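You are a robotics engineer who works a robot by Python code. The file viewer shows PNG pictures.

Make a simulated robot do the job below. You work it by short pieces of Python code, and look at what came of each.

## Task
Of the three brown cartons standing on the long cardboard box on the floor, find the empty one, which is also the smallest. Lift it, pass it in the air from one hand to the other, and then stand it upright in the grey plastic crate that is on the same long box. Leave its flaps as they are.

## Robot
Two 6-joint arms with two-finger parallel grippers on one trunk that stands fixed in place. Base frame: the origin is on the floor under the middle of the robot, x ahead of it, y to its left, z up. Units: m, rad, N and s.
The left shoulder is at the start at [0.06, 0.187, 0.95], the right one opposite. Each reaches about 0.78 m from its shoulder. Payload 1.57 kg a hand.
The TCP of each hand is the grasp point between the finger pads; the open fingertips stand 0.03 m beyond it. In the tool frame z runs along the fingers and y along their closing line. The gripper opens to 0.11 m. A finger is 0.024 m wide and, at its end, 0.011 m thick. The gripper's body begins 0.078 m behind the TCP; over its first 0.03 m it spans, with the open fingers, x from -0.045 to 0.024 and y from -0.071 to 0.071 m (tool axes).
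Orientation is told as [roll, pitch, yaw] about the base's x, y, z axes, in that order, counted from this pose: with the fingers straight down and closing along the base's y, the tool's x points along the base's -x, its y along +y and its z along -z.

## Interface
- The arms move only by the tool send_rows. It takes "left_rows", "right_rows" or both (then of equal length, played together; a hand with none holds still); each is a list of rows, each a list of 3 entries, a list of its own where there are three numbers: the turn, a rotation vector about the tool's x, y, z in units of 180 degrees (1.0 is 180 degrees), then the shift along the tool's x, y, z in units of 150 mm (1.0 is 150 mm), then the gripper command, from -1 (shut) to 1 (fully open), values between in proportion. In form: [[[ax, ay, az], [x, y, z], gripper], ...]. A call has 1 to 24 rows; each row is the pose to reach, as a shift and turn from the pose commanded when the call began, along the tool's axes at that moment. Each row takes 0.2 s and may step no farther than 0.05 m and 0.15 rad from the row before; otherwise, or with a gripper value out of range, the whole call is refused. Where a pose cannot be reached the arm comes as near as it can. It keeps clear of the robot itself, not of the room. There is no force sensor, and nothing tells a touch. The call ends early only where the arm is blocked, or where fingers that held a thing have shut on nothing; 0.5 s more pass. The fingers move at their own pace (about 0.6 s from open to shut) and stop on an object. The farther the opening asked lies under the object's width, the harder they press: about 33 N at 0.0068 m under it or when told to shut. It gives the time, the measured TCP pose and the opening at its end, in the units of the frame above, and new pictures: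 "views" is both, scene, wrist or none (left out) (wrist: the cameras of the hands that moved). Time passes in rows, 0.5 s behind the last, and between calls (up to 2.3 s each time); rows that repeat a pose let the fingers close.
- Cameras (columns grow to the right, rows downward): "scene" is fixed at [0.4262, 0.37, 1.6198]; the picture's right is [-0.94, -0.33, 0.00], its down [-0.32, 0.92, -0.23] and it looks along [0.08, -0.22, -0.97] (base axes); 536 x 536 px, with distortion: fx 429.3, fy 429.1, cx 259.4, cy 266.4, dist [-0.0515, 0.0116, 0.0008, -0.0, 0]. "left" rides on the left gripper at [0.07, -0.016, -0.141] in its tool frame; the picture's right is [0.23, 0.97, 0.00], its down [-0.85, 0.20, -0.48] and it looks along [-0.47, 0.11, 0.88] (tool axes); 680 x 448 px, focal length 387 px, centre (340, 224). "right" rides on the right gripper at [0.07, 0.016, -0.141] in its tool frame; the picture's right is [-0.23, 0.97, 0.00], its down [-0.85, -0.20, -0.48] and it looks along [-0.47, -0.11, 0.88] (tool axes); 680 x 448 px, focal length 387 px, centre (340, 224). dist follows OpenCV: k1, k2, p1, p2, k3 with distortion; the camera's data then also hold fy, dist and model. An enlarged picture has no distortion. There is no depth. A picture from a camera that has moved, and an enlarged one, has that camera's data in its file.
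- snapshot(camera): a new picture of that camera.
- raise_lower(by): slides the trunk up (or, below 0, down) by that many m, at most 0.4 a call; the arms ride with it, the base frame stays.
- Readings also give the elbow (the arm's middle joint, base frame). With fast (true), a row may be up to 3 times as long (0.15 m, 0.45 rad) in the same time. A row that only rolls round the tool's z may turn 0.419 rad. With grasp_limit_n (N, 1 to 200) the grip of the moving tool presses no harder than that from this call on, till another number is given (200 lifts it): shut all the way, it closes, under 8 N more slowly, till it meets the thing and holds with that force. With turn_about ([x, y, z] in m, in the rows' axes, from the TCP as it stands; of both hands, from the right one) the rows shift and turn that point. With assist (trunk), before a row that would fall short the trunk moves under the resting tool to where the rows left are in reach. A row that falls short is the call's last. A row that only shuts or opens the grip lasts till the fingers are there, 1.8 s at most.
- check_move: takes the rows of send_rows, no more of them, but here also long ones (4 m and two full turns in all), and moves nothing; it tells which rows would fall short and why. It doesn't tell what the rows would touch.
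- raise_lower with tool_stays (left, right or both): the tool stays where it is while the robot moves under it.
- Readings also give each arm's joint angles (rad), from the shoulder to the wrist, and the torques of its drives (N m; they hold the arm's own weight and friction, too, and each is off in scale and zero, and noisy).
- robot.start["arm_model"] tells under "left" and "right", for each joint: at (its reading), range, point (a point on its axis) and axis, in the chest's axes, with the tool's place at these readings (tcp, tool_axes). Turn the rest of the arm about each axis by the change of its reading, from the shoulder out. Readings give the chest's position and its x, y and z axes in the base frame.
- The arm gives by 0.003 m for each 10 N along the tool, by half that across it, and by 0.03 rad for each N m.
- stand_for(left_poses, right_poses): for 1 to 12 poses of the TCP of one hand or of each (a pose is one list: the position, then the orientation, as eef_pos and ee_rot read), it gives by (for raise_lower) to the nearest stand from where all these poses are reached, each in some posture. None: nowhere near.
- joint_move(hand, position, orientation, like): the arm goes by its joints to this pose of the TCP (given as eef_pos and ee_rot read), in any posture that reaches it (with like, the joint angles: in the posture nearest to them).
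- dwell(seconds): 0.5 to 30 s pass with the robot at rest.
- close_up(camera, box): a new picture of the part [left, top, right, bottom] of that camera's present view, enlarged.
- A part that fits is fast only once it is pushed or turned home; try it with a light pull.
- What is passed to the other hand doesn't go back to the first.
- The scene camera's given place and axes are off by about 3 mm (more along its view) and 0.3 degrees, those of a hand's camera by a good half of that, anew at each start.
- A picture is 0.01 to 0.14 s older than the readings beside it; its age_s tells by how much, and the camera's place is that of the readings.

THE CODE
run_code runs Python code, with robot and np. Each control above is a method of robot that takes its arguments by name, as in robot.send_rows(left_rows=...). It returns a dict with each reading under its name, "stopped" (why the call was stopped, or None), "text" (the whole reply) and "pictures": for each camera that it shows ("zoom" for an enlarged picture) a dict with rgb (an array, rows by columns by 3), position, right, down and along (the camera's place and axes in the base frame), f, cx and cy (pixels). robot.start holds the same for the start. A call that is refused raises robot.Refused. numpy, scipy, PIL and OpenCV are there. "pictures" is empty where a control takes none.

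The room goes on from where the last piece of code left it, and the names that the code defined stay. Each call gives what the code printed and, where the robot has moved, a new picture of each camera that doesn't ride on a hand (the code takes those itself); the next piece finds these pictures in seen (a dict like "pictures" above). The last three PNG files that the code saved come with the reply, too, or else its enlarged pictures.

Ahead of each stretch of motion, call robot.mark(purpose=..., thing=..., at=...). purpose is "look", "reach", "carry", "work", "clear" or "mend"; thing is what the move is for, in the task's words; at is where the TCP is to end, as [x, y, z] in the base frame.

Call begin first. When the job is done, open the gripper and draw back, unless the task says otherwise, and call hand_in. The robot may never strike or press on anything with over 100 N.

Request:
begin()

```text
The code runs in /workdir/runs/start0.
time_s: 0.0
left_eef_pos: [0.361, 0.2503, 0.744]
left_ee_rot: [-0.001, 0.001, -0.001]
left_opening: 0.1101
left_joint angles: [0.206, 0.459, 0.0, 2.18, 0.0, 0.503, -0.204]
left_joint torques: [-0.16, -10.99, 0.51, -3.98, 0.17, 0.08, -0.04]
left_elbow: [0.2121, 0.2181, 1.1892]
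right_eef_pos: [0.3478, -0.3898, 0.7214]
right_ee_rot: [-0.001, 0.003, 0.0]
right_opening: 0.1099
right_joint angles: [0.611, 0.62, 0.0, 1.979, 0.0, 0.543, -0.611]
right_joint torques: [0.37, -10.4, 0.05, -3.45, -0.06, -0.09, -0.04]
right_elbow: [0.2212, -0.2987, 1.1642]
trunk travel left (down, up): [-0.478, 0.512]
chest position: [0.0012, 0.0005, 0.9497]
chest axes: [[1.0, 0.0004, -0.0011], [-0.0004, 1.0, 0.0004], [0.0011, -0.0004, 1.0]]
at 0 s; pictures: scene
```

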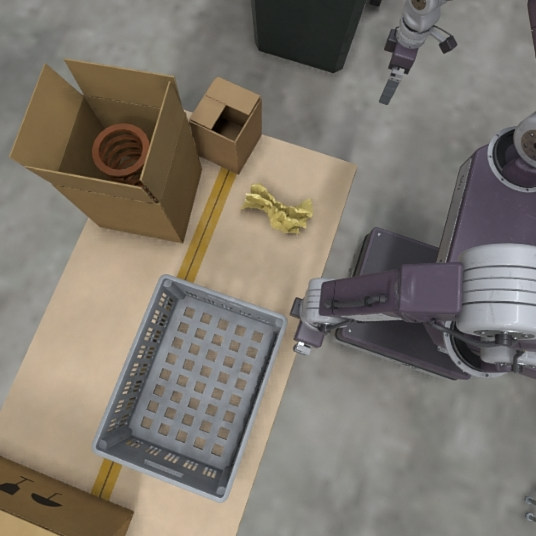

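```python
import json
from PIL import Image
print({k:v for k,v in robot.start.items() if k not in ('pictures','text')})
print({k:v for k,v in robot.start['pictures']['scene'].items() if k!='rgb'})
S0=robot.start['pictures']['scene']
z=robot.close_up(camera='scene',box=[175,65,285,185])
print(z['text'])
Z1=z['pictures']['zoom']
print({k:v for k,v in Z1.items() if k!='rgb'}, Z1['rgb'].shape)
Image.fromarray(Z1['rgb']).save('z1.png')
l=robot.snapshot(camera='left'); r=robot.snapshot(camera='right')
L0=l['pictures']['left'];R0=r['pictures']['right']
Image.fromarray(L0['rgb']).save('l0.png');Image.fromarray(R0['rgb']).save('r0.png')
```

```text
{'stopped': None, 'time_s': 0.0, 'left_eef_pos': [0.361, 0.2503, 0.744], 'left_ee_rot': [-0.001, 0.001, -0.001], 'left_opening': 0.1101, 'left_joint angles': [0.206, 0.459, 0.0, 2.18, 0.0, 0.503, -0.204], 'left_joint torques': [-0.16, -10.99, 0.51, -3.98, 0.17, 0.08, -0.04], 'left_elbow': [0.2121, 0.2181, 1.1892], 'right_eef_pos': [0.3478, -0.3898, 0.7214], 'right_ee_rot': [-0.001, 0.003, 0.0], 'right_opening': 0.1099, 'right_joint angles': [0.611, 0.62, 0.0, 1.979, 0.0, 0.543, -0.611], 'right_joint torques': [0.37, -10.4, 0.05, -3.45, -0.06, -0.09, -0.04], 'right_elbow': [0.2212, -0.2987, 1.1642], 'trunk travel left (down, up)': [-0.478, 0.512], 'chest position': [0.0012, 0.0005, 0.9497], 'chest axes': [[1.0, 0.0004, -0.0011], [-0.0004, 1.0, 0.0004], [0.0011, -0.0004, 1.0]], 'arm_model': {'left': {'at': [0.20508, 0.4592, 0.0, 2.17992, -0.00052, 0.50248, -0.2042], 'range': [[-2.25147, 2.25147], [-0.31416, 2.70526], [0.0, 0.0], [0.03491, 2.56563], [-2.86234, 2.86234], [-0.95993, 2.00713], [-3.00197, 3.00197]], 'point': [[0.0591, 0.1877, -0.0997], [0.059, 0.1878, 0.0003], [0.0961, 0.1955, 0.0772], [0.212, 0.2198, 0.2418], [0.2786, 0.2336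, 0.1874], [0.3594, 0.2503, 0.0378], [0.3594, 0.2503, -0.0322]], 'axis': [[-0.0011, 0.0004, 1.0], [-0.2036, 0.979, -0.0006], [0.0, 0.0, 0.0], [-0.2036, 0.979, -0.0006], [-0.4725, -0.0977, 0.8759], [-0.2032, 0.9791, -0.0004], [-0.0011, 0.0002, 1.0]], 'slides': [False, False, False, False, False, False, False], 'tcp': [0.3596, 0.2503, -0.2052], 'tool_axes': [[-1.0, -0.0004, -0.0011], [-0.0004, 1.0, -0.0002], [0.0011, -0.0002, -1.0]]}, 'right': {'at': [0.61104, 0.61907, 0.0, 1.97938, -0.00017, 0.54332, -0.61104], 'range': [[-2.25147, 2.25147], [-0.31416, 2.70526], [0.0, 0.0], [0.03491, 2.56563], [-2.86234, 2.86234], [-0.95993, 2.00713], [-3.00197, 3.00197]], 'point': [[0.0591, -0.187, -0.0995], [0.059, -0.187, 0.0005], [0.0996, -0.2155, 0.0703], [0.2168, -0.2976, 0.214], [0.2743, -0.3379, 0.1625], [0.3468, -0.3886, 0.0163], [0.3469, -0.3886, -0.0537]], 'axis': [[0.0011, -0.0004, -1.0], [0.5738, 0.819, 0.0003], [0.0, 0.0, 0.0], [0.5738, 0.819, 0.0003], [0.4243, -0.297, -0.8554], [0.5736, 0.8191, 0.0001], [0.001, -0.0005, -1.0]], 'slides': [False, False, False, False, False, False, False], 'tcp': [0.347, -0.3887, -0.2267], 'tool_axes': [[-1.0, -0.0001, -0.001], [-0.0001, 1.0, -0.0005], [0.001, -0.0005, -1.0]]}}}
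{'position': array([0.4262, 0.37  , 1.6198]), 'right': array([-0.9431, -0.3324,  0.    ]), 'down': array([-0.3235,  0.918 , -0.2292]), 'along': array([ 0.0762, -0.2162, -0.9734]), 'f': 429.3, 'cx': 259.4, 'cy': 266.4, 'fy': 429.1, 'dist': array([-0.0515,  0.0116,  0.0008, -0.    ,  0.    ]), 'model': 'radial', 'age_s': 0.085}
4.37 times; it has an f, cx and cy of its own
{'position': array([0.4262, 0.37  , 1.6198]), 'right': array([-0.9431, -0.3324,  0.    ]), 'down': array([-0.3235,  0.918 , -0.2292]), 'along': array([ 0.0762, -0.2162, -0.9734]), 'f': 1874.8, 'cx': 398.2, 'cy': 892.4, 'age_s': 0.085} (536, 536, 3)
at 0 s; pictures: z1.png, l0.png, r0.png
```

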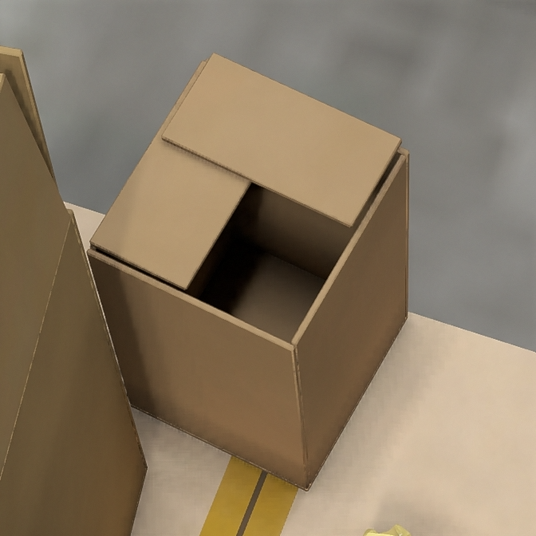

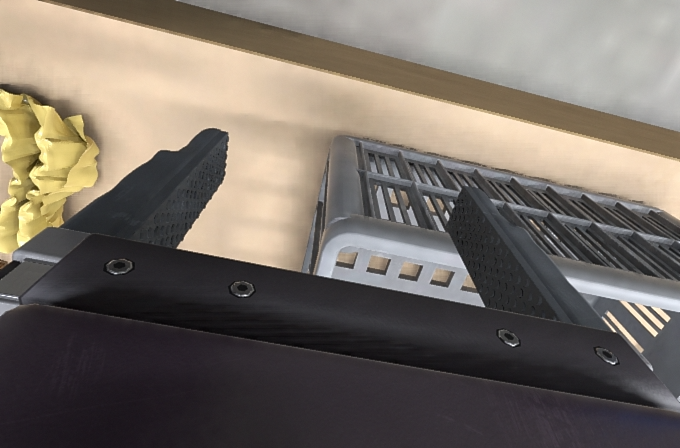

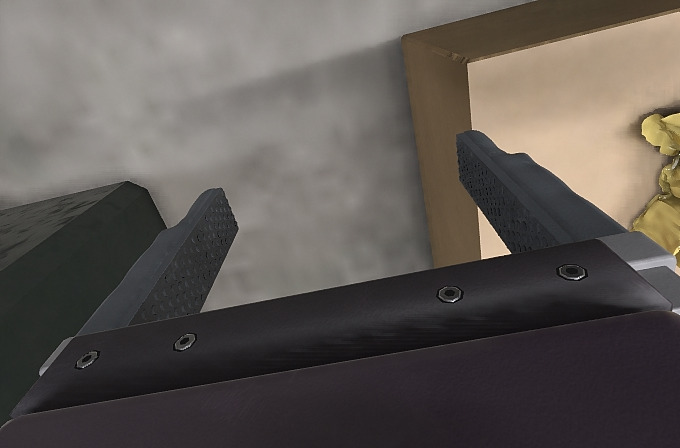

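```python
import cv2
def ray(P,u,v):
    f=P['f'];fy=P.get('fy',f)
    if 'dist' in P and P['dist'] is not None:
        K=np.array([[f,0,P['cx']],[0,fy,P['cy']],[0,0,1.]])
        x,y=cv2.undistortPoints(np.array([[[u,v]]],float),K,np.array(P['dist'],float))[0,0]
    else: x,y=(u-P['cx'])/f,(v-P['cy'])/fy
    d=np.array(P['right'])*x+np.array(P['down'])*y+np.array(P['along'])
    return np.array(P['position'],float),d/np.linalg.norm(d)
def onz(P,u,v,z):
    o,d=ray(P,u,v);return o+d*(z-o[2])/d[2]
def tri(*obs):
    A=np.zeros((3,3));b=np.zeros(3);rs=[]
    for P,u,v in obs:
        o,d=ray(P,u,v);M=np.eye(3)-np.outer(d,d);A+=M;b+=M@o;rs.append((M,o))
    p=np.linalg.solve(A,b)
    return p,[round(float(np.linalg.norm(M@(p-o))),4) for M,o in rs]
def proj(P,p):
    q=np.array(p,float)-np.array(P['position'])
    x,y,z=q@np.array(P['right']),q@np.array(P['down']),q@np.array(P['along'])
    x/=z;y/=z
    if 'dist' in P and P['dist'] is not None:
        k1,k2,p1,p2,k3=P['dist'];r2=x*x+y*y;s=1+k1*r2+k2*r2**2+k3*r2**3
        x,y=x*s+2*p1*x*y+p2*(r2+2*x*x),y*s+p1*(r2+2*y*y)+2*p2*x*y
    return np.array([P['f']*x+P['cx'],P.get('fy',P['f'])*y+P['cy']])
np.set_printoptions(precision=4,suppress=True)
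print(tri((S0,356,166),(R0,468,62)))
print(onz(R0,403,37,0))
def zoom(cam,box,name):
    Z=robot.close_up(camera=cam,box=box)['pictures']['zoom'];Image.fromarray(Z['rgb']).save(name);return Z
Z2=zoom('scene',[0,40,220,260],'z2.png')
Z3=zoom('scene',[70,260,320,510],'z3.png')
Z4=zoom('scene',[230,120,370,260],'z4.png')
```

```text
(array([ 0.3471, -0.2656,  0.4669]), [0.0027, 0.0027])
[ 0.3462 -0.2596  0.    ]
at 0 s; pictures: z2.png, z3.png, z4.png
```

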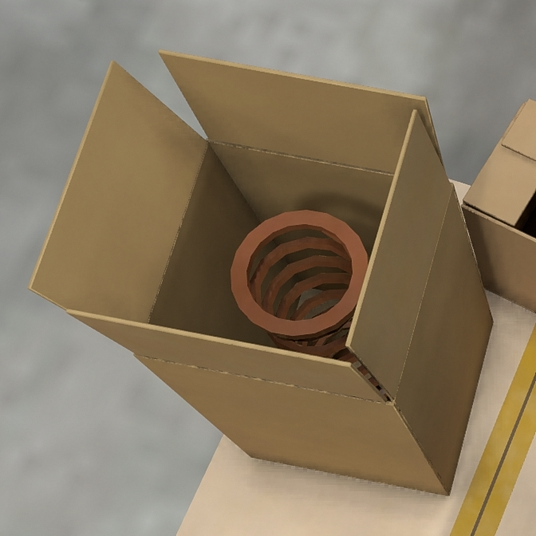

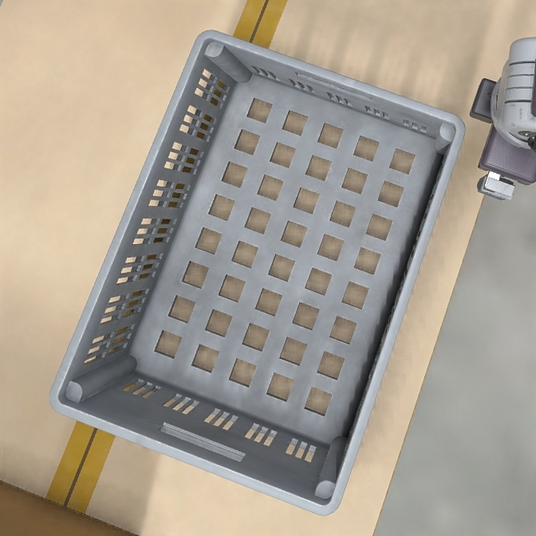

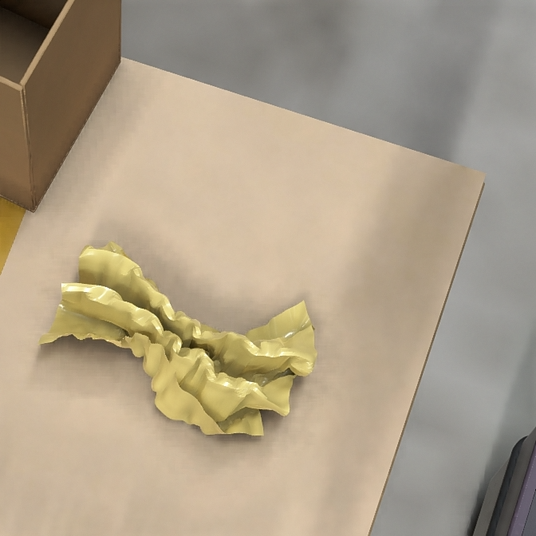

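```python
ZR=zoom('right',[400,0,540,110],'zr.png')
H=0.467
print(tri((Z4,484,177),(R0,468,62)))
bot={'near':(307,489),'right':(408,314),'left':(131,405)}
top={'near':(296,347),'right':(408,152),'left':(89,250),'far':(205,62)}
B={k:onz(Z1,*v,H) for k,v in bot.items()};print(B)
def height_over(P,u,v,b):
    o,d=ray(P,u,v);t=np.dot(b[:2]-o[:2],d[:2])/np.dot(d[:2],d[:2]);p=o+t*d;return p,np.linalg.norm(p[:2]-b[:2])
for k in bot: print(k,height_over(Z1,*top[k],B[k]))
print(np.linalg.norm(B['near']-B['right']),np.linalg.norm(B['near']-B['left']))
print('big')
bb={'nr':(449,494),'nl':(251,456),'fr':(492,322)}
tt={'nr':(393,402),'nl':(135,355),'fr':(452,186)}
for k in bb:
    b=onz(Z2,*bb[k],H);print(k,b,height_over(Z2,*tt[k],b))
```

```text
(array([ 0.3457, -0.266 ,  0.4693]), [0.0017, 0.0017])
{'near': array([ 0.6653, -0.126 ,  0.467 ]), 'right': array([ 0.6447, -0.27  ,  0.467 ]), 'left': array([ 0.798, -0.144,  0.467])}
near (array([ 0.6631, -0.127 ,  0.6509]), np.float64(0.0024529956945024585))
right (array([ 0.6455, -0.2697,  0.6468]), np.float64(0.0009129384470087857))
left (array([ 0.7968, -0.1449,  0.6517]), np.float64(0.0014318000877789774))
0.1455276084190986 0.13389006253230168
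big
nr [0.7406 0.1201 0.467 ] (array([0.7405, 0.12  , 0.7609]), np.float64(0.00015410794843720362))
nl [0.9825 0.155  0.467 ] (array([0.9827, 0.1556, 0.7585]), np.float64(0.0006450512009605881))
fr [ 0.7727 -0.1041  0.467 ] (array([ 0.7728, -0.104 ,  0.7576]), np.float64(0.00014971295720380226))
at 0 s; pictures: zr.png
```

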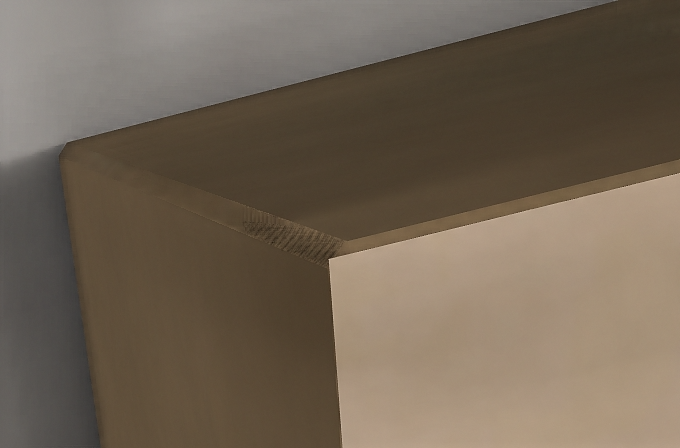

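```python
Z5=zoom('scene',[185,70,270,155],'z5.png')
Z6=zoom('scene',[360,0,470,110],'z6.png')
Z7=zoom('scene',[270,265,370,365],'z7.png')
```

```text
at 0 s; pictures: z5.png, z6.png, z7.png
```

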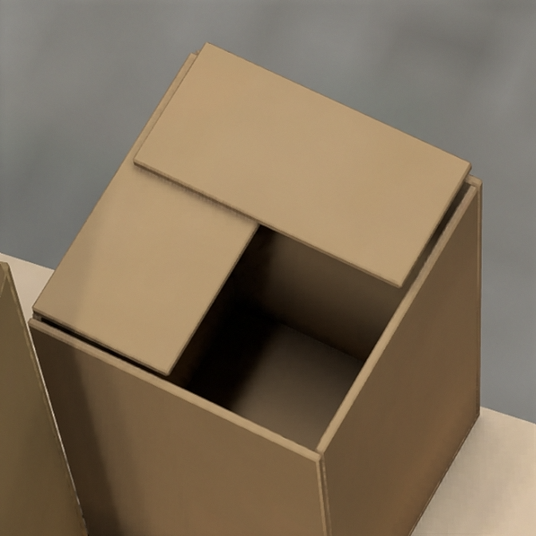

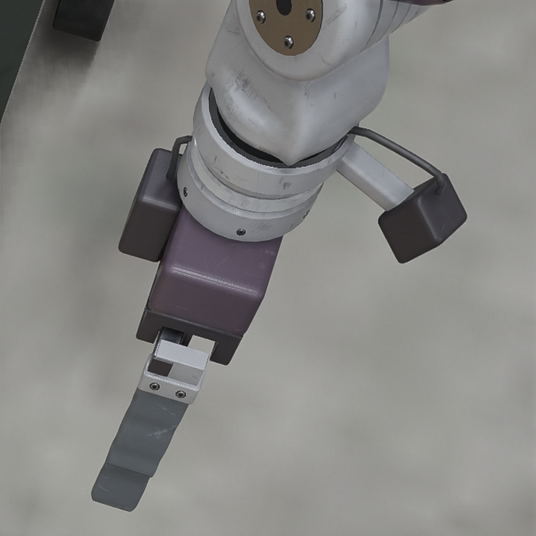

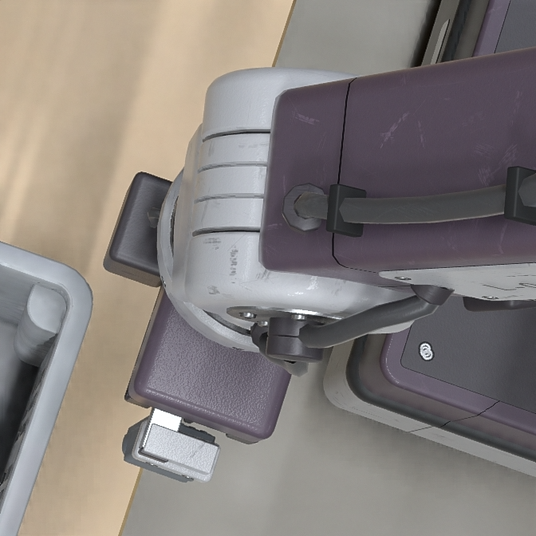

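```python
from scipy.optimize import least_squares
from scipy.spatial.transform import Rotation as Rot
H=0.468
def cframe(p):
    x,y,a=p[:3];u=np.array([np.cos(a),np.sin(a),0]);v=np.array([np.sin(a),-np.cos(a),0]);return np.array([x,y,0]),u,v
ez=np.array([0,0,1.])
def res(p):
    o,u,v=cframe(p);U,V,h=p[3:6]
    r=[]
    for P,px,(a,b,c) in [(Z1,(307,489),(0,0,0)),(Z1,(408,314),(0,1,0)),(Z1,(131,405),(1,0,0)),(Z5,(480,410),(0,1,0)),
        (Z5,(321,458),(0,0,1)),(Z5,(482,181),(0,1,1)),(Z5,(29,322),(1,0,1)),(Z5,(192,53),(1,1,1))]:
        r+=list((proj(P,o+a*U*u+b*V*v+(H+c*h)*ez)-px)/P['f']*1200)
    return r
s=least_squares(res,[0.665,-0.126,-0.135,0.134,0.145,0.183]);print(s.x,np.round(s.fun,1))
cp=s.x;CO,CU,CV=cframe(cp);U,V,hh=cp[3:6];CT=H+hh
def toC(p):q=p-CO;return np.array([q@CU,q@CV,p[2]-CT])
def onplane(P,u,v,p0,n):
    o,d=ray(P,u,v);return o+d*((p0-o)@n)/(d@n)
print('top flap near free corner',toC(onplane(Z5,400,284,CO+0.005*CU,CU)))
print('top flap near hinge corner',toC(onplane(Z5,471,165,CO+0.005*CU,CU)))
print('top flap far free corner',toC(onplane(Z5,134,160,CO+(U-0.005)*CU,CU)))
print('top flap far hinge corner',toC(onplane(Z5,207,43,CO+(U-0.005)*CU,CU)))
print('low flap free',toC(onplane(Z5,168,371,CO+0.005*CV,CV)))
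print('low flap hinge',toC(onplane(Z5,34,308,CO+0.005*CV,CV)))
print('inner corner',toC(onz(Z5,317,450,CT)))
# crate
for zc in (0.59,0.6,0.61,0.62):
    print(zc,[onz(Z3,*p,zc)[:2] for p in [(200,27),(470,115),(335,520),(46,408)]])
ZL=zoom('left',[280,100,520,310],'zl.png')
R00=np.diag([-1.,1,-1])
def Rof(e):return Rot.from_euler('xyz',e).as_matrix()@R00
def eof(R):return Rot.from_matrix(R@R00.T).as_euler('xyz')
pl=np.array(robot.start['left_eef_pos']);pr=np.array(robot.start['right_eef_pos'])
def boxpts(b):
    return np.array([[x,y,z] for x in b[0] for y in b[1] for z in b[2]])
edges=[(0,1),(2,3),(4,5),(6,7),(0,2),(1,3),(4,6),(5,7),(0,4),(1,5),(2,6),(3,7)]
def gboxes(op,side):
    w=op/2;sy=0.016 if side=='right' else -0.016
    bs={}
    for n,sg in (('p',1),('m',-1)):
        bs['tip'+n]=[(-.012,.012),tuple(sorted((sg*w,sg*(w+.011)))),(0.0,.03)]
        bs['fin'+n]=[(-.015,.015),tuple(sorted((sg*w,sg*(w+.016)))),(-.06,0.0)]
        bs['car'+n]=[(-.016,.016),tuple(sorted((sg*w,sg*(w+.016)))),(-.085,-.06)]
    bs['body']=[(-.024,.024),(-.056,.056),(-.135,-.078)]
    bs['box']=[(-.046,-.024),(-.018,.018),(-.14,-.095)]
    bs['flange']=[(-.036,.036),(-.036,.036),(-.28,-.135)]
    bs['cam']=[(.05,.09),(sy-.018,sy+.018),(-.175,-.135)]
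    return bs
def drawboxes(P,items,name):
    im=np.ascontiguousarray(P['rgb']).copy()
    for p,R,bs,col in items:
        for b in bs.values():
            q=[proj(P,p+R@x) for x in boxpts(b)]
            for i,j in edges:
                if np.all(np.abs(q[i])<5000) and np.all(np.abs(q[j])<5000): cv2.line(im,tuple(np.round(q[i]).astype(int).tolist()),tuple(np.round(q[j]).astype(int).tolist()),col,1,cv2.LINE_AA)
    Image.fromarray(im).save(name)
drawboxes(Z6,[(pr,R00,gboxes(.11,'right'),(0,255,0))],'g1.png')
drawboxes(Z7,[(pl,R00,gboxes(.11,'left'),(0,255,0))],'g2.png')
```

```text
[ 0.6639 -0.1264 -0.1315  0.1357  0.1436  0.1815] [ 1.4 -0.3 -0.7  0.4 -0.4 -0.6 -0.4  0.4 -0.1  0.5 -0.5 -0.3 -0.3  0.6
  1.  -0.6]
top flap near free corner [0.005  0.0803 0.0089]
top flap near hinge corner [0.005  0.1443 0.0061]
top flap far free corner [0.1307 0.0831 0.006 ]
top flap far hinge corner [0.1307 0.1468 0.0046]
low flap free [0.0726 0.005  0.0038]
low flap hinge [0.1349 0.005  0.0045]
inner corner [0.0032 0.0029 0.    ]
0.59 [array([0.7297, 0.2371]), array([0.3985, 0.2298]), array([0.3972, 0.6757]), array([0.7257, 0.6767])]
0.6 [array([0.7268, 0.2384]), array([0.3987, 0.2312]), array([0.3975, 0.6728]), array([0.7228, 0.6737])]
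0.61 [array([0.7238, 0.2397]), array([0.399 , 0.2325]), array([0.3978, 0.6698]), array([0.7199, 0.6707])]
0.62 [array([0.7209, 0.241 ]), array([0.3993, 0.2339]), array([0.3981, 0.6668]), array([0.717 , 0.6677])]
at 0 s; pictures: zl.png, g1.png, g2.png
```

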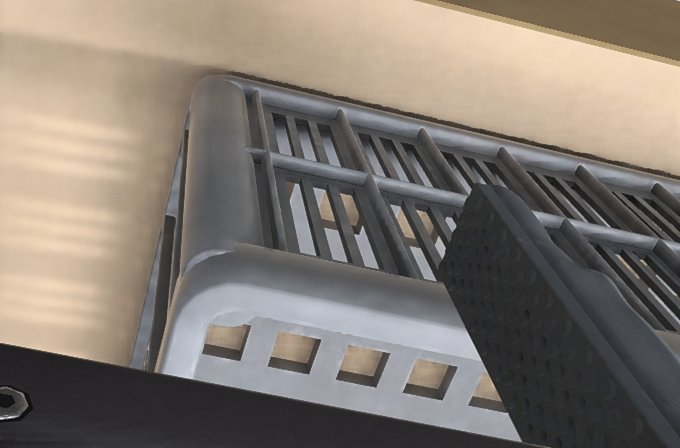

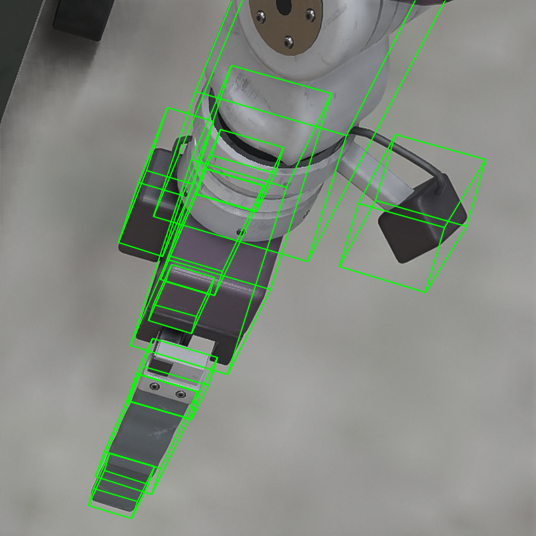

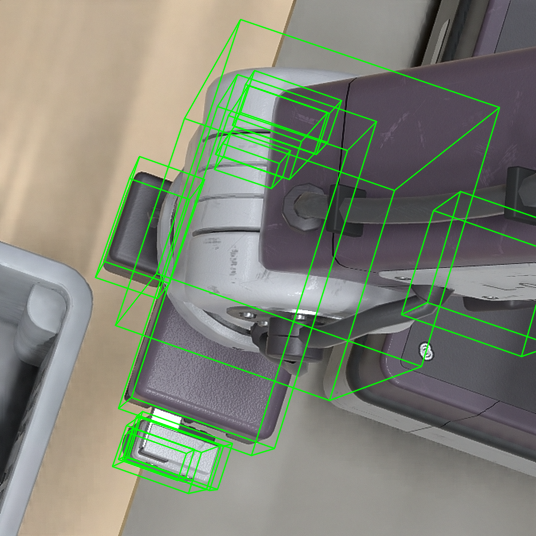

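```python
for px in [(235,252),(440,288),(250,300),(440,315)]:
    print(px,onplane(ZL,*px,np.array([0.399,0,0]),np.array([1.,0,0])))
print('crate foot',onz(ZL,235,73,H),onz(ZL,670,178,H))
def gboxes(op,side):
    w=op/2;sy=0.016 if side=='right' else -0.016
    bs={}
    for n,sg in (('p',1),('m',-1)):
        bs['tip'+n]=[(-.012,.012),tuple(sorted((sg*w,sg*(w+.011)))),(0.0,.03)]
        bs['fin'+n]=[(-.0135,.0135),tuple(sorted((sg*w,sg*(w+.015)))),(-.03,0.0)]
        bs['car'+n]=[(-.016,.016),tuple(sorted((sg*w,sg*(w+.016)))),(-.085,-.03)]
    bs['body']=[(-.024,.024),(-.056,.056),(-.135,-.078)]
    bs['box']=[(-.046,-.024),(-.018,.018),(-.14,-.095)]
    bs['flange']=[(-.036,.036),(-.036,.036),(-.18,-.135)]
    bs['wrist']=[(-.05,.05),(-.05,.05),(-.29,-.18)]
    bs['cam']=[(.036,.097),(sy-.02,sy+.02),(-.175,-.132)]
    return bs
def edgepts(b,step=0.005):
    c=boxpts(b);out=[]
    for i,j in edges:
        n=max(2,int(np.linalg.norm(c[i]-c[j])/step)+1);out.append(np.linspace(c[i],c[j],n))
    return np.vstack(out)
def sdbox(P,b):
    b=np.array(b);c=b.mean(1);h=(b[:,1]-b[:,0])/2;q=np.abs(P-c)-h
    return np.linalg.norm(np.maximum(q,0),axis=1)+np.minimum(q.max(1),0)
class Body:
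    def __init__(s,bs):
        s.bs=bs;L=[edgepts(b) for b in bs.values()];s.pts=np.vstack(L);s.names=sum([[k]*len(l) for k,l in zip(bs,L)],[])
def dist(A,pa,Ra,Bb,pb,Rb):
    best=(9,'','')
    P=(A.pts@Ra.T+pa-pb)@Rb
    for k,b in Bb.bs.items():
        d=sdbox(P,b);i=d.argmin()
        if d[i]<best[0]:best=(round(float(d[i]),4),A.names[i],k)
    P=(Bb.pts@Rb.T+pb-pa)@Ra
    for k,b in A.bs.items():
        d=sdbox(P,b);i=d.argmin()
        if d[i]<best[0]:best=(round(float(d[i]),4),k,Bb.names[i])
    return best
# carton frame (right handed): X=u, Y=-v, Z up, origin at the top of the open corner
t=0.003
cb={'wu':[(0,U),(-t,0),(-hh,0)],'wv':[(0,t),(-V,0),(-hh,0)],'low':[(0.072,U),(-V+.004,-.004),(0.0,0.005)],'top':[(.004,U-.004),(-V,-.080),(0.004,0.0095)]}
CartR=Body({k:b for k,b in cb.items() if k!='wu'});CartL=Body({k:b for k,b in cb.items() if k!='wv'})
def gR(th,u0,dep):
    th=np.radians(th);z=np.array([np.sin(th),0,-np.cos(th)]);y=np.array([0,1.,0]);x=np.cross(y,z)
    return np.array([u0,-t/2,0])+z*(dep-.03),np.c_[x,y,z]
def gL(th,v0,dep,camin):
    th=np.radians(th);z=np.array([0,np.sin(th),-np.cos(th)]);y=np.array([1.,0,0])*(1 if camin else -1);x=np.cross(y,z)
    return np.array([t/2,-v0,0])+z*(dep-.03),np.c_[x,y,z]
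GR=Body(gboxes(0.003,'right'));GRo=Body(gboxes(0.018,'right'));GL=Body(gboxes(0.028,'left'));GLc=Body(gboxes(0.003,'left'))
I3=np.eye(3);O3=np.zeros(3)
for th1 in (40,45,50,55):
  pR,RR=gR(th1,0.038,0.04);print('R',th1,dist(GR,pR,RR,CartR,O3,I3))
  for camin in (1,0):
    for th2 in (15,25,30,35,40):
        v0=0.080-0.0095*np.tan(np.radians(th2))-(0.0135+0.007)/np.cos(np.radians(th2))
        pL,RL=gL(th2,v0,0.032,camin)
        print('   ',camin,th2,round(v0,3),'cart',dist(GL,pL,RL,CartL,O3,I3),'hands',dist(GL,pL,RL,GR,pR,RR),'Ropen',dist(GLc,pL,RL,GRo,pR,RR))
```

```text
(235, 252) [0.399  0.2655 0.6737]
(440, 288) [0.399  0.3294 0.6696]
(250, 300) [0.399  0.2689 0.6993]
(440, 315) [0.399  0.325  0.6865]
crate foot [0.4024 0.2718 0.468 ] [0.405  0.5164 0.468 ]
R 40 (0.0108, 'carp', 'wv')
    1 15 0.056 cart (0.007, 'finp', 'top') hands (-0.0068, 'carm', 'body') Ropen (-0.0048, 'body', 'body')
    1 25 0.053 cart (0.007, 'finp', 'top') hands (-0.0044, 'carm', 'body') Ropen (-0.0015, 'cam', 'wrist')
    1 30 0.051 cart (0.0069, 'carp', 'top') hands (-0.0034, 'carm', 'body') Ropen (-0.0015, 'cam', 'wrist')
    1 35 0.048 cart (0.0049, 'carp', 'top') hands (-0.0025, 'carm', 'body') Ropen (-0.0015, 'cam', 'wrist')
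    1 40 0.045 cart (0.0045, 'carp', 'top') hands (-0.0018, 'carm', 'body') Ropen (0.0026, 'carm', 'body')
    0 15 0.056 cart (0.007, 'finm', 'top') hands (-0.0068, 'carp', 'body') Ropen (-0.0048, 'body', 'body')
    0 25 0.053 cart (0.007, 'finm', 'top') hands (-0.0044, 'carp', 'body') Ropen (-0.0009, 'carp', 'body')
    0 30 0.051 cart (0.0069, 'carm', 'top') hands (-0.0034, 'carp', 'body') Ropen (-0.0, 'carp', 'body')
    0 35 0.048 cart (0.0049, 'carm', 'top') hands (-0.0025, 'carp', 'body') Ropen (0.0014, 'carp', 'body')
    0 40 0.045 cart (0.0045, 'carm', 'top') hands (-0.0018, 'carp', 'body') Ropen (0.0026, 'carp', 'body')
R 45 (0.0087, 'carp', 'wv')
    1 15 0.056 cart (0.007, 'finp', 'top') hands (-0.007, 'carm', 'body') Ropen (-0.0048, 'body', 'body')
    1 25 0.053 cart (0.007, 'finp', 'top') hands (-0.0052, 'carm', 'body') Ropen (-0.0009, 'carm', 'body')
    1 30 0.051 cart (0.0069, 'carp', 'top') hands (-0.0043, 'carm', 'body') Ropen (-0.0003, 'carm', 'body')
    1 35 0.048 cart (0.0049, 'carp', 'top') hands (-0.0035, 'carm', 'body') Ropen (0.0008, 'carm', 'body')
    1 40 0.045 cart (0.0045, 'carp', 'top') hands (-0.0029, 'carm', 'body') Ropen (0.0019, 'carm', 'body')
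    0 15 0.056 cart (0.007, 'finm', 'top') hands (-0.007, 'carp', 'body') Ropen (-0.0048, 'body', 'body')
    0 25 0.053 cart (0.007, 'finm', 'top') hands (-0.0052, 'carp', 'body') Ropen (-0.0009, 'carp', 'body')
    0 30 0.051 cart (0.0069, 'carm', 'top') hands (-0.0043, 'carp', 'body') Ropen (-0.0003, 'carp', 'body')
    0 35 0.048 cart (0.0049, 'carm', 'top') hands (-0.0035, 'carp', 'body') Ropen (0.0008, 'carp', 'body')
    0 40 0.045 cart (0.0045, 'carm', 'top') hands (-0.0029, 'carp', 'body') Ropen (0.0019, 'carp', 'body')
R 50 (0.0065, 'carm', 'wv')
    1 15 0.056 cart (0.007, 'finp', 'top') hands (-0.0069, 'carm', 'body') Ropen (-0.0048, 'body', 'body')
    1 25 0.053 cart (0.007, 'finp', 'top') hands (-0.0051, 'carm', 'body') Ropen (-0.0009, 'carm', 'body')
    1 30 0.051 cart (0.0069, 'carp', 'top') hands (-0.0043, 'carm', 'body') Ropen (-0.0002, 'carm', 'body')
    1 35 0.048 cart (0.0049, 'carp', 'top') hands (-0.0043, 'carm', 'body') Ropen (0.0004, 'carm', 'body')
    1 40 0.045 cart (0.0045, 'carp', 'top') hands (-0.0038, 'carm', 'body') Ropen (0.0013, 'carm', 'body')
    0 15 0.056 cart (0.007, 'finm', 'top') hands (-0.0069, 'carp', 'body') Ropen (-0.0048, 'body', 'body')
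    0 25 0.053 cart (0.007, 'finm', 'top') hands (-0.0051, 'carp', 'body') Ropen (-0.0009, 'carp', 'body')
    0 30 0.051 cart (0.0069, 'carm', 'top') hands (-0.0043, 'carp', 'body') Ropen (-0.0002, 'carp', 'body')
    0 35 0.048 cart (0.0049, 'carm', 'top') hands (-0.0043, 'carp', 'body') Ropen (0.0004, 'carp', 'body')
    0 40 0.045 cart (0.0045, 'carm', 'top') hands (-0.0038, 'carp', 'body') Ropen (0.0013, 'carp', 'body')
R 55 (0.0041, 'carm', 'wv')
    1 15 0.056 cart (0.007, 'finp', 'top') hands (-0.0071, 'carm', 'body') Ropen (-0.0048, 'body', 'body')
    1 25 0.053 cart (0.007, 'finp', 'top') hands (-0.0051, 'carm', 'body') Ropen (-0.0009, 'carm', 'body')
    1 30 0.051 cart (0.0069, 'carp', 'top') hands (-0.005, 'carm', 'body') Ropen (0.0002, 'carm', 'body')
    1 35 0.048 cart (0.0049, 'carp', 'top') hands (-0.0049, 'carm', 'body') Ropen (0.0002, 'carm', 'body')
    1 40 0.045 cart (0.0045, 'carp', 'top') hands (-0.0047, 'carm', 'body') Ropen (0.0011, 'carm', 'body')
    0 15 0.056 cart (0.007, 'finm', 'top') hands (-0.0071, 'carp', 'body') Ropen (-0.0048, 'body', 'body')
    0 25 0.053 cart (0.007, 'finm', 'top') hands (-0.0051, 'carp', 'body') Ropen (-0.0009, 'carp', 'body')
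    0 30 0.051 cart (0.0069, 'carm', 'top') hands (-0.005, 'carp', 'body') Ropen (0.0002, 'carp', 'body')
    0 35 0.048 cart (0.0049, 'carm', 'top') hands (-0.0049, 'carp', 'body') Ropen (0.0002, 'carp', 'body')
    0 40 0.045 cart (0.0045, 'carm', 'top') hands (-0.0047, 'carp', 'body') Ropen (0.0011, 'carp', 'body')
at 0 s; pictures: none, as the robot has not moved
```

```python
Rr=Rof(robot.start['right_ee_rot'])
def intool(P,u,v,ax,val,p,R):
    n=R[:,ax];q=onplane(P,u,v,p+n*val,n);return R.T@(q-p)
ZA=zoom('right',[0,170,270,420],'za.png');ZB=zoom('right',[430,110,680,320],'zb.png')
for px in [(72,337),(600,238)]: print('body',intool(R0,*px,2,-0.078,pr,Rr))
for px in [(222,189),(239,229),(203,305),(165,270),(125,325)]: print('finger inner face',px,intool(R0,*px,1,-0.055,pr,Rr))
for px in [(92,497),(133,510),(107,462),(152,476),(120,422),(175,435),(135,388),(188,405),(150,352),(210,352)]: print('finger outer',px,intool(Z6,*px,1,0.068,pr,Rr))
# kinematics
AM=robot.start['arm_model']
CH=np.array(robot.start['chest position']);CA=np.array(robot.start['chest axes']).T
def fk(side,q,dz=0,full=False):
    m=AM[side];R=np.eye(3);p=np.zeros(3);pts=[]
    for i in range(7):
        a=np.array(m['axis'][i]);c=np.array(m['point'][i]);pts.append(R@c+p)
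        Ri=Rot.from_rotvec(a*(q[i]-m['at'][i])).as_matrix()
        p=p+R@(c-Ri@c);R=R@Ri
    T=CH+[0,0,dz]
    P=T+CA@(R@np.array(m['tcp'])+p);RR=CA@R@np.array(m['tool_axes']).T
    if full:return P,RR,np.array([T+CA@x for x in pts])
    return P,RR
idx=[0,1,3,4,5,6]
def ik(side,p,R,q0,dz=0):
    rg=np.array(AM[side]['range'])[idx]
    def f(x):
        q=np.zeros(7);q[idx]=x;P,RR=fk(side,q,dz)
        return np.r_[P-p,0.25*Rot.from_matrix(RR@R.T).as_rotvec()]
    x0=np.clip(np.array(q0)[idx],rg[:,0]+1e-4,rg[:,1]-1e-4)
    s=least_squares(f,x0,bounds=(rg[:,0],rg[:,1]),xtol=1e-6,ftol=1e-8)
    q=np.zeros(7);q[idx]=s.x;return q,float(np.linalg.norm(s.fun))
for e in (0.035,0.1,0.2,0.3,0.5,0.7):
    q=np.array(AM['right']['at']);q[3]=e;_,_,pts=fk('right',q,full=True);print(e,np.linalg.norm(pts[5]-pts[1]))
```

```text
body [ 0.022 -0.058 -0.078]
body [ 0.0219  0.0552 -0.078 ]
finger inner face (222, 189) [ 0.0123 -0.055   0.0249]
finger inner face (239, 229) [-0.0101 -0.055   0.0256]
finger inner face (203, 305) [-0.0096 -0.055  -0.0319]
finger inner face (165, 270) [ 0.0134 -0.055  -0.0416]
finger inner face (125, 325) [ 0.0142 -0.055  -0.0669]
finger outer (92, 497) [-0.012   0.068   0.0201]
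finger outer (133, 510) [0.0105 0.068  0.0205]
finger outer (107, 462) [-0.0123  0.068  -0.0094]
finger outer (152, 476) [ 0.0117  0.068  -0.009 ]
finger outer (120, 422) [-0.0145  0.068  -0.0402]
finger outer (175, 435) [ 0.013   0.068  -0.0426]
finger outer (135, 388) [-0.0145  0.068  -0.0658]
finger outer (188, 405) [ 0.0123  0.068  -0.0651]
finger outer (150, 352) [-0.0149  0.068  -0.0914]
finger outer (210, 352) [ 0.0107  0.068  -0.1022]
0.035 0.5380465488417081
0.1 0.5396285548500117
0.2 0.5409535795045064
0.3 0.5409318692137716
0.5 0.5368518698601662
0.7 0.5274298212723865
at 0 s; pictures: za.png, zb.png
```

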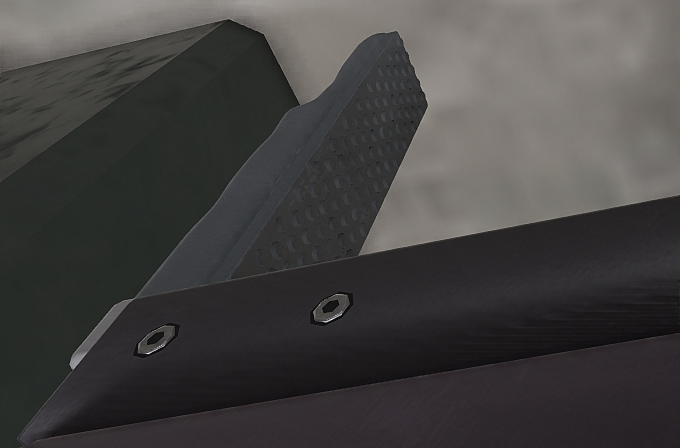

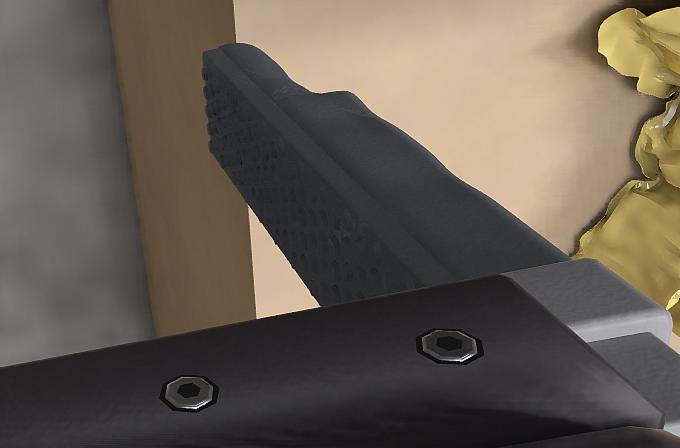

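```python
def gboxes(op,side):
    w=op/2;sy=0.016 if side=='right' else -0.016
    bs={}
    for n,sg in (('p',1),('m',-1)):
        bs['tip'+n]=[(-.012,.012),tuple(sorted((sg*w,sg*(w+.011)))),(0.003,.03)]
        bs['fin'+n]=[(-.013,.013),tuple(sorted((sg*w,sg*(w+.015)))),(-.03,0.003)]
        bs['car'+n]=[(-.0147,.0147),tuple(sorted((sg*w,sg*(w+.016)))),(-.085,-.03)]
    bs['body']=[(-.024,.024),(-.057,.057),(-.135,-.078)]
    bs['box']=[(-.046,-.024),(-.018,.018),(-.14,-.095)]
    bs['flange']=[(-.036,.036),(-.036,.036),(-.18,-.135)]
    bs['wrist']=[(-.05,.05),(-.05,.05),(-.29,-.18)]
    bs['cam']=[(.036,.097),(sy-.02,sy+.02),(-.175,-.132)]
    return bs
GR=Body(gboxes(0.003,'right'));GRo=Body(gboxes(0.016,'right'));GL=Body(gboxes(0.022,'left'));GLc=Body(gboxes(0.003,'left'))
RC0=np.c_[CU,-CV,ez];PC0=CO+CT*ez
for th1 in (30,33,36,40,50,55):
 for dep1 in (0.025,0.032):
  a=np.radians(th1)
  for u0 in (0.072-0.005*np.tan(a)*0-(0.013+0.006)/np.cos(a), 0.003+(0.0135+0.005)/np.cos(a)):
    pR,RR=gR(th1,u0,dep1)
    w=PC0+RC0@(pR-RR[:,2]*0.243)
    out=[]
    for camin in (1,0):
     for th2 in (30,36,42):
        v0=0.080-0.0095*np.tan(np.radians(th2))-(0.013+0.006)/np.cos(np.radians(th2))
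        pL,RL=gL(th2,v0,0.028,camin)
        d=dist(GL,pL,RL,GR,pR,RR);out.append(f'{camin}/{th2}:{d[0]*1000:.0f} {d[1]}-{d[2]}')
    print(th1,dep1,round(u0,3),'reach',round(np.linalg.norm(w[:2]-[0.06,-0.187]),3),dist(GR,pR,RR,CartR,O3,I3)[0],out)
```

```text
30 0.025 0.05 reach 0.535 0.007 ['1/30:-10 cam-wrist', '1/36:-1 cam-wrist', '1/42:12 cam-wrist', '0/30:3 box-body', '0/36:11 box-body', '0/42:14 tipm-finm']
30 0.025 0.024 reach 0.51 0.0055 ['1/30:-5 cam-wrist', '1/36:7 cam-wrist', '1/42:4 tipp-tipm', '0/30:3 box-body', '0/36:9 tipm-tipm', '0/42:4 tipm-tipm']
30 0.032 0.05 reach 0.538 0.007 ['1/30:-12 cam-wrist', '1/36:-2 cam-wrist', '1/42:12 cam-wrist', '0/30:3 box-body', '0/36:10 carp-body', '0/42:12 carp-body']
30 0.032 0.024 reach 0.513 0.0055 ['1/30:-8 cam-wrist', '1/36:2 cam-wrist', '1/42:2 tipp-finm', '0/30:3 box-body', '0/36:7 tipm-finm', '0/42:2 tipm-finm']
33 0.025 0.049 reach 0.523 0.007 ['1/30:-9 cam-wrist', '1/36:0 cam-wrist', '1/42:12 cam-wrist', '0/30:3 box-body', '0/36:11 box-body', '0/42:14 tipm-finm']
33 0.025 0.025 reach 0.5 0.0055 ['1/30:-1 cam-wrist', '1/36:8 cam-wrist', '1/42:4 tipp-tipm', '0/30:3 box-body', '0/36:9 tipm-tipm', '0/42:4 tipm-tipm']
33 0.032 0.049 reach 0.527 0.007 ['1/30:-11 cam-wrist', '1/36:-2 cam-wrist', '1/42:10 carm-body', '0/30:3 box-body', '0/36:8 carp-body', '0/42:10 carp-body']
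33 0.032 0.025 reach 0.504 0.0055 ['1/30:-4 cam-wrist', '1/36:4 cam-wrist', '1/42:1 tipp-finm', '0/30:3 box-body', '0/36:7 tipm-finm', '0/42:1 tipm-finm']
36 0.025 0.049 reach 0.512 0.007 ['1/30:-8 cam-wrist', '1/36:2 cam-wrist', '1/42:11 carm-body', '0/30:3 box-body', '0/36:9 carp-body', '0/42:11 carp-body']
36 0.025 0.026 reach 0.491 0.0055 ['1/30:8 cam-wrist', '1/36:9 tipp-tipm', '1/42:4 tipp-tipm', '0/30:5 box-body', '0/36:9 tipm-tipm', '0/42:4 tipm-tipm']
36 0.032 0.049 reach 0.516 0.007 ['1/30:-11 cam-wrist', '1/36:-2 cam-wrist', '1/42:8 carm-body', '0/30:3 box-body', '0/36:6 carp-body', '0/42:8 carp-body']
36 0.032 0.026 reach 0.494 0.0055 ['1/30:4 cam-wrist', '1/36:5 cam-wrist', '1/42:1 tipp-finm', '0/30:5 box-body', '0/36:7 tipm-finm', '0/42:1 tipm-finm']
40 0.025 0.047 reach 0.498 0.007 ['1/30:-1 cam-wrist', '1/36:3 cam-wrist', '1/42:8 carm-body', '0/30:3 box-body', '0/36:6 carp-body', '0/42:8 carp-body']
40 0.025 0.027 reach 0.479 0.0055 ['1/30:11 carm-body', '1/36:10 tipp-tipm', '1/42:4 tipp-finm', '0/30:11 carp-body', '0/36:10 tipm-tipm', '0/42:4 tipm-finm']
40 0.032 0.047 reach 0.502 0.007 ['1/30:-6 cam-wrist', '1/36:-1 cam-wrist', '1/42:5 carm-body', '0/30:2 carp-body', '0/36:3 carp-body', '0/42:5 carp-body']
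40 0.032 0.027 reach 0.483 0.0055 ['1/30:7 carm-body', '1/36:6 tipp-finm', '1/42:1 tipp-finm', '0/30:7 carp-body', '0/36:6 tipm-finm', '0/42:1 tipm-finm']
50 0.025 0.042 reach 0.464 0.007 ['1/30:4 carm-body', '1/36:5 carm-body', '1/42:6 carm-body', '0/30:4 carp-body', '0/36:5 carp-body', '0/42:6 carp-body']
50 0.025 0.032 reach 0.454 0.0055 ['1/30:9 carm-body', '1/36:8 tipp-finm', '1/42:3 tipp-finm', '0/30:9 carp-body', '0/36:8 tipm-finm', '0/42:3 tipm-finm']
50 0.032 0.042 reach 0.469 0.007 ['1/30:-0 carm-body', '1/36:1 carm-body', '1/42:1 carm-body', '0/30:-0 carp-body', '0/36:1 carp-body', '0/42:1 carp-body']
50 0.032 0.032 reach 0.459 0.0055 ['1/30:4 carm-body', '1/36:6 carm-body', '1/42:2 tipp-finm', '0/30:4 carp-body', '0/36:6 carp-body', '0/42:2 tipm-finm']
55 0.025 0.039 reach 0.448 0.0073 ['1/30:6 carm-body', '1/36:7 carm-body', '1/42:5 tipp-finm', '0/30:6 carp-body', '0/36:7 carp-body', '0/42:5 tipm-finm']
55 0.025 0.035 reach 0.445 0.0055 ['1/30:8 carm-body', '1/36:8 tipp-finm', '1/42:4 tipp-finm', '0/30:8 carp-body', '0/36:8 tipm-finm', '0/42:4 tipm-finm']
55 0.032 0.039 reach 0.454 0.0059 ['1/30:1 carm-body', '1/36:2 carm-body', '1/42:2 carm-body', '0/30:1 carp-body', '0/36:2 carp-body', '0/42:2 carp-body']
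55 0.032 0.035 reach 0.45 0.0041 ['1/30:3 carm-body', '1/36:4 carm-body', '1/42:4 tipp-finm', '0/30:3 carp-body', '0/36:4 carp-body', '0/42:4 tipm-finm']
at 0 s; pictures: none, as the robot has not moved
```

```python
for px in [(378,220),(403,264),(467,218),(443,174),(357,130)]: print('cam housing',intool(Z6,*px,1,0.028,pr,Rr),intool(Z6,*px,1,0.004,pr,Rr))
for zc in (0.86,0.87,0.88): print('big flaps',zc,[onz(Z2,*p,zc)[:2] for p in [(348,347),(415,110),(427,97),(160,50),(352,365)]])
TH1,U0,D1=35,0.045,0.029;TH2,V0,D2=43,0.045,0.029
pR,RR=gR(TH1,U0,D1);pL,RL=gL(TH2,V0,D2,1)
print(dist(GL,pL,RL,GR,pR,RR),dist(GLc,pL,RL,GRo,pR,RR),dist(GL,pL,RL,CartL,O3,I3),dist(GR,pR,RR,CartR,O3,I3))
qR0=np.array(robot.start['right_joint angles']);qL0=np.array(robot.start['left_joint angles'])
qg,e=ik('right',PC0+RC0@pR,RC0@RR,qR0);print('grasp',qg,e)
Rz=lambda a:Rot.from_euler('z',a,degrees=True).as_matrix()
cen=np.array([U/2,-V/2,-hh/2])
for al in (0,20):
    Rp=Rz(al);Pp=np.array([0.55,0.44,H+0.005+hh/2])-Rp@cen
    qp,e=ik('left',Pp+Rp@pL,Rp@RL,qL0);print('place',al,qp,e)
def segd(a,b,c,d):
    s=np.linspace(0,1,15)[:,None];A=a+(b-a)*s;Bq=c+(d-c)*s
    return np.linalg.norm(A[:,None]-Bq[None],axis=2).min()
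def hpose(al,tilt,taz,pos):
    ax=np.array([-np.sin(np.radians(taz)),np.cos(np.radians(taz)),0])
    return np.array(pos,float),Rot.from_rotvec(ax*np.radians(tilt)).as_matrix()@Rz(al)
for al,tilt,taz,pos in [(90,0,180,(.32,.03,.8)),(110,0,180,(.32,.0,.8)),(90,15,180,(.36,.03,.8)),(110,15,180,(.38,.0,.8)),(100,20,180,(.4,.0,.78)),(120,20,180,(.40,.0,.8)),(135,20,180,(.40,-.03,.8)),(90,25,180,(.40,.03,.8))]:
    P,R=hpose(al,tilt,taz,pos)
    q1,e1=ik('right',P+R@pR,R@RR,qg);q2,e2=ik('left',P+R@pL,R@RL,qL0)
    a=fk('right',q1,full=True)[2];b=fk('left',q2,full=True)[2]
    print(al,tilt,pos,'R',q1.round(2),round(e1,4),'L',q2.round(2),round(e2,4),'forearms',round(segd(a[3],a[5],b[3],b[5]),3),a[5].round(2),b[5].round(2))
```

```text
cam housing [ 0.057   0.028  -0.1592] [ 0.0613  0.004  -0.1349]
cam housing [ 0.0765  0.028  -0.14  ] [ 0.0815  0.004  -0.1151]
cam housing [ 0.0905  0.028  -0.173 ] [ 0.096   0.004  -0.1492]
cam housing [ 0.0717  0.028  -0.191 ] [ 0.0766  0.004  -0.1677]
cam housing [ 0.0306  0.028  -0.2002] [ 0.0341  0.004  -0.1772]
big flaps 0.86 [array([0.757, 0.117]), array([ 0.789 , -0.1055]), array([ 0.7841, -0.1209]), array([ 1.0225, -0.0871]), array([0.7477, 0.1304])]
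big flaps 0.87 [array([0.7526, 0.1203]), array([ 0.7842, -0.0993]), array([ 0.7793, -0.1145]), array([ 1.0147, -0.081 ]), array([0.7435, 0.1336])]
big flaps 0.88 [array([0.7482, 0.1237]), array([ 0.7794, -0.093 ]), array([ 0.7746, -0.108 ]), array([ 1.0068, -0.075 ]), array([0.7393, 0.1367])]
(0.0095, 'tipp', 'finm') (0.0108, 'finp', 'finm') (0.0044, 'carp', 'top') (0.0101, 'tipm', 'low')
grasp [-0.1382  1.4113  0.      0.7538 -0.3927  0.4112  0.5859] 3.801499328562528e-09
place 0 [ 0.2584  1.1784  0.      1.4053 -1.2229  0.7773 -0.8179] 8.533027455771519e-13
place 20 [ 0.2027  1.3204  0.      1.0432 -0.8574  1.1026 -0.8916] 1.6389832814174365e-08
90 0 (0.32, 0.03, 0.8) R [-0.44  0.38  0.    2.26  1.23  0.59 -2.22] 0.0 L [-0.32  1.02  0.    1.06  0.22  1.78  0.29] 0.0 forearms 0.163 [ 0.32 -0.06  1.  ] [0.53 0.03 0.98]
110 0 (0.32, 0.0, 0.8) R [-0.32  0.43  0.    2.16  0.91  0.81 -2.33] 0.0 L [-0.25  0.92  0.    1.27  0.39  1.61  0.48] 0.0 forearms 0.201 [ 0.35 -0.09  1.  ] [0.52 0.07 0.98]
90 15 (0.36, 0.03, 0.8) R [-0.45  0.37  0.    2.31 -1.47 -0.44  0.37] 0.0 L [-0.33  0.89  0.    1.13  0.15  1.59  0.3 ] 0.0 forearms 0.179 [ 0.31 -0.06  0.99] [0.52 0.03 1.03]
110 15 (0.38, 0.0, 0.8) R [-0.31  0.44  0.    2.13 -2.11 -0.63  0.58] 0.0 L [-0.24  0.87  0.    1.17  0.34  1.49  0.46] 0.0 forearms 0.206 [ 0.36 -0.09  1.  ] [0.53 0.07 1.02]
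100 20 (0.4, 0.0, 0.78) R [-0.31  0.49  0.    2.2  -1.63 -0.5   0.21] 0.0 L [-0.31  0.96  0.    1.01  0.23  1.51  0.41] 0.0 forearms 0.198 [ 0.35 -0.09  0.97] [0.53 0.04 1.02]
120 20 (0.4, 0.0, 0.8) R [-0.32  0.47  0.    2.04 -2.24 -0.64  0.53] 0.0 L [-0.18  0.78  0.    1.33  0.41  1.32  0.47] 0.0 forearms 0.218 [ 0.38 -0.08  1.  ] [0.51 0.11 1.03]
135 20 (0.4, -0.03, 0.8) R [-0.26  0.49  0.    1.97 -2.5  -0.78  0.49] 0.0 L [-0.16  0.69  0.    1.56  0.6   1.12  0.52] 0.0 forearms 0.229 [ 0.4  -0.1   1.01] [0.48 0.12 1.02]
90 25 (0.4, 0.03, 0.8) R [-0.44  0.43  0.    2.28 -1.08 -0.43 -0.1 ] 0.0 L [-0.33  0.85  0.    1.1   0.1   1.49  0.31] 0.0 forearms 0.187 [ 0.32 -0.06  0.98] [0.52 0.03 1.05]
at 0 s; pictures: none, as the robot has not moved
```

```python
from scipy.spatial.transform import Slerp
from scipy.interpolate import CubicSpline
cmd={'left':(pl.copy(),Rof(robot.start['left_ee_rot'])),'right':(pr.copy(),Rof(robot.start['right_ee_rot']))}
def g_of(op):return float(np.clip(2*op/0.11-1,-1,1))
def mkrows(side,poses):
    p0,R0_=cmd[side];rows=[]
    for p,R,op in poses:
        rows.append([(Rot.from_matrix(R0_.T@R).as_rotvec()/np.pi).tolist(),(R0_.T@(p-p0)/0.15).tolist(),g_of(op)])
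    return rows
def slerp(Ra,Rb,s):return Ra@Rot.from_rotvec(Rot.from_matrix(Ra.T@Rb).as_rotvec()*s).as_matrix()
HP,HR=hpose(115,20,180,(.375,-0.01,.78))
gp,gRm=PC0+RC0@pR,RC0@RR
hRp,hRR=HP+HR@pR,HR@RR;hLp,hLR=HP+HR@pL,HR@RL
print(ik('right',hRp,hRR,[-.3,.4,0,2.1,1,.7,-2.3]),ik('left',hLp,hLR,qL0),ik('left',hLp-0.08*hLR[:,2],hLR,qL0))
rp=[(gp-0.08*gRm[:,2],gRm,.04),(gp,gRm,.04),(gp+[-.03,0,.06],gRm,0.003),((gp+hRp)/2+[0,0,.05],slerp(gRm,hRR,.5),0.003),(hRp,hRR,0.003)]
lp=[(pl,cmd['left'][1],.11)]*4+[(hLp-0.08*hLR[:,2],hLR,.022)]
for d in (0.06,0.04,0.03,0.02,0.01,0,-0.005):
    rp.append((hRp,hRR,0.003));lp.append((hLp-d*hLR[:,2],hLR,.022))
c=robot.check_move(left_rows=mkrows('left',lp),right_rows=mkrows('right',rp));print(c)
```

```text
(array([-0.3085,  0.4589,  0.    ,  2.2159,  1.1788,  0.5453, -2.8557]), 6.391206769997901e-09) (array([-0.244 ,  0.7692,  0.    ,  1.4228,  0.3889,  1.2466,  0.4439]), 2.3016037102453503e-08) (array([-0.1824,  0.7504,  0.    ,  1.1565,  0.3507,  1.5322,  0.4965]), 3.098668357966053e-12)
{'stopped': None, 'text': "right hand would fall short: row 4, 5 (row 4: the arm can't take that pose from this posture; short by 0.114 m and 0.716 rad; another posture of the arm reaches the last pose; with assist the robot looks for a place from which the rows are in reach)", 'right hand would fall short': "row 4, 5 (row 4: the arm can't take that pose from this posture; short by 0.114 m and 0.716 rad; another posture of the arm reaches the last pose; with assist the robot looks for a place from which the rows are in reach)", 'pictures': {}}
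at 0 s; pictures: scene
```

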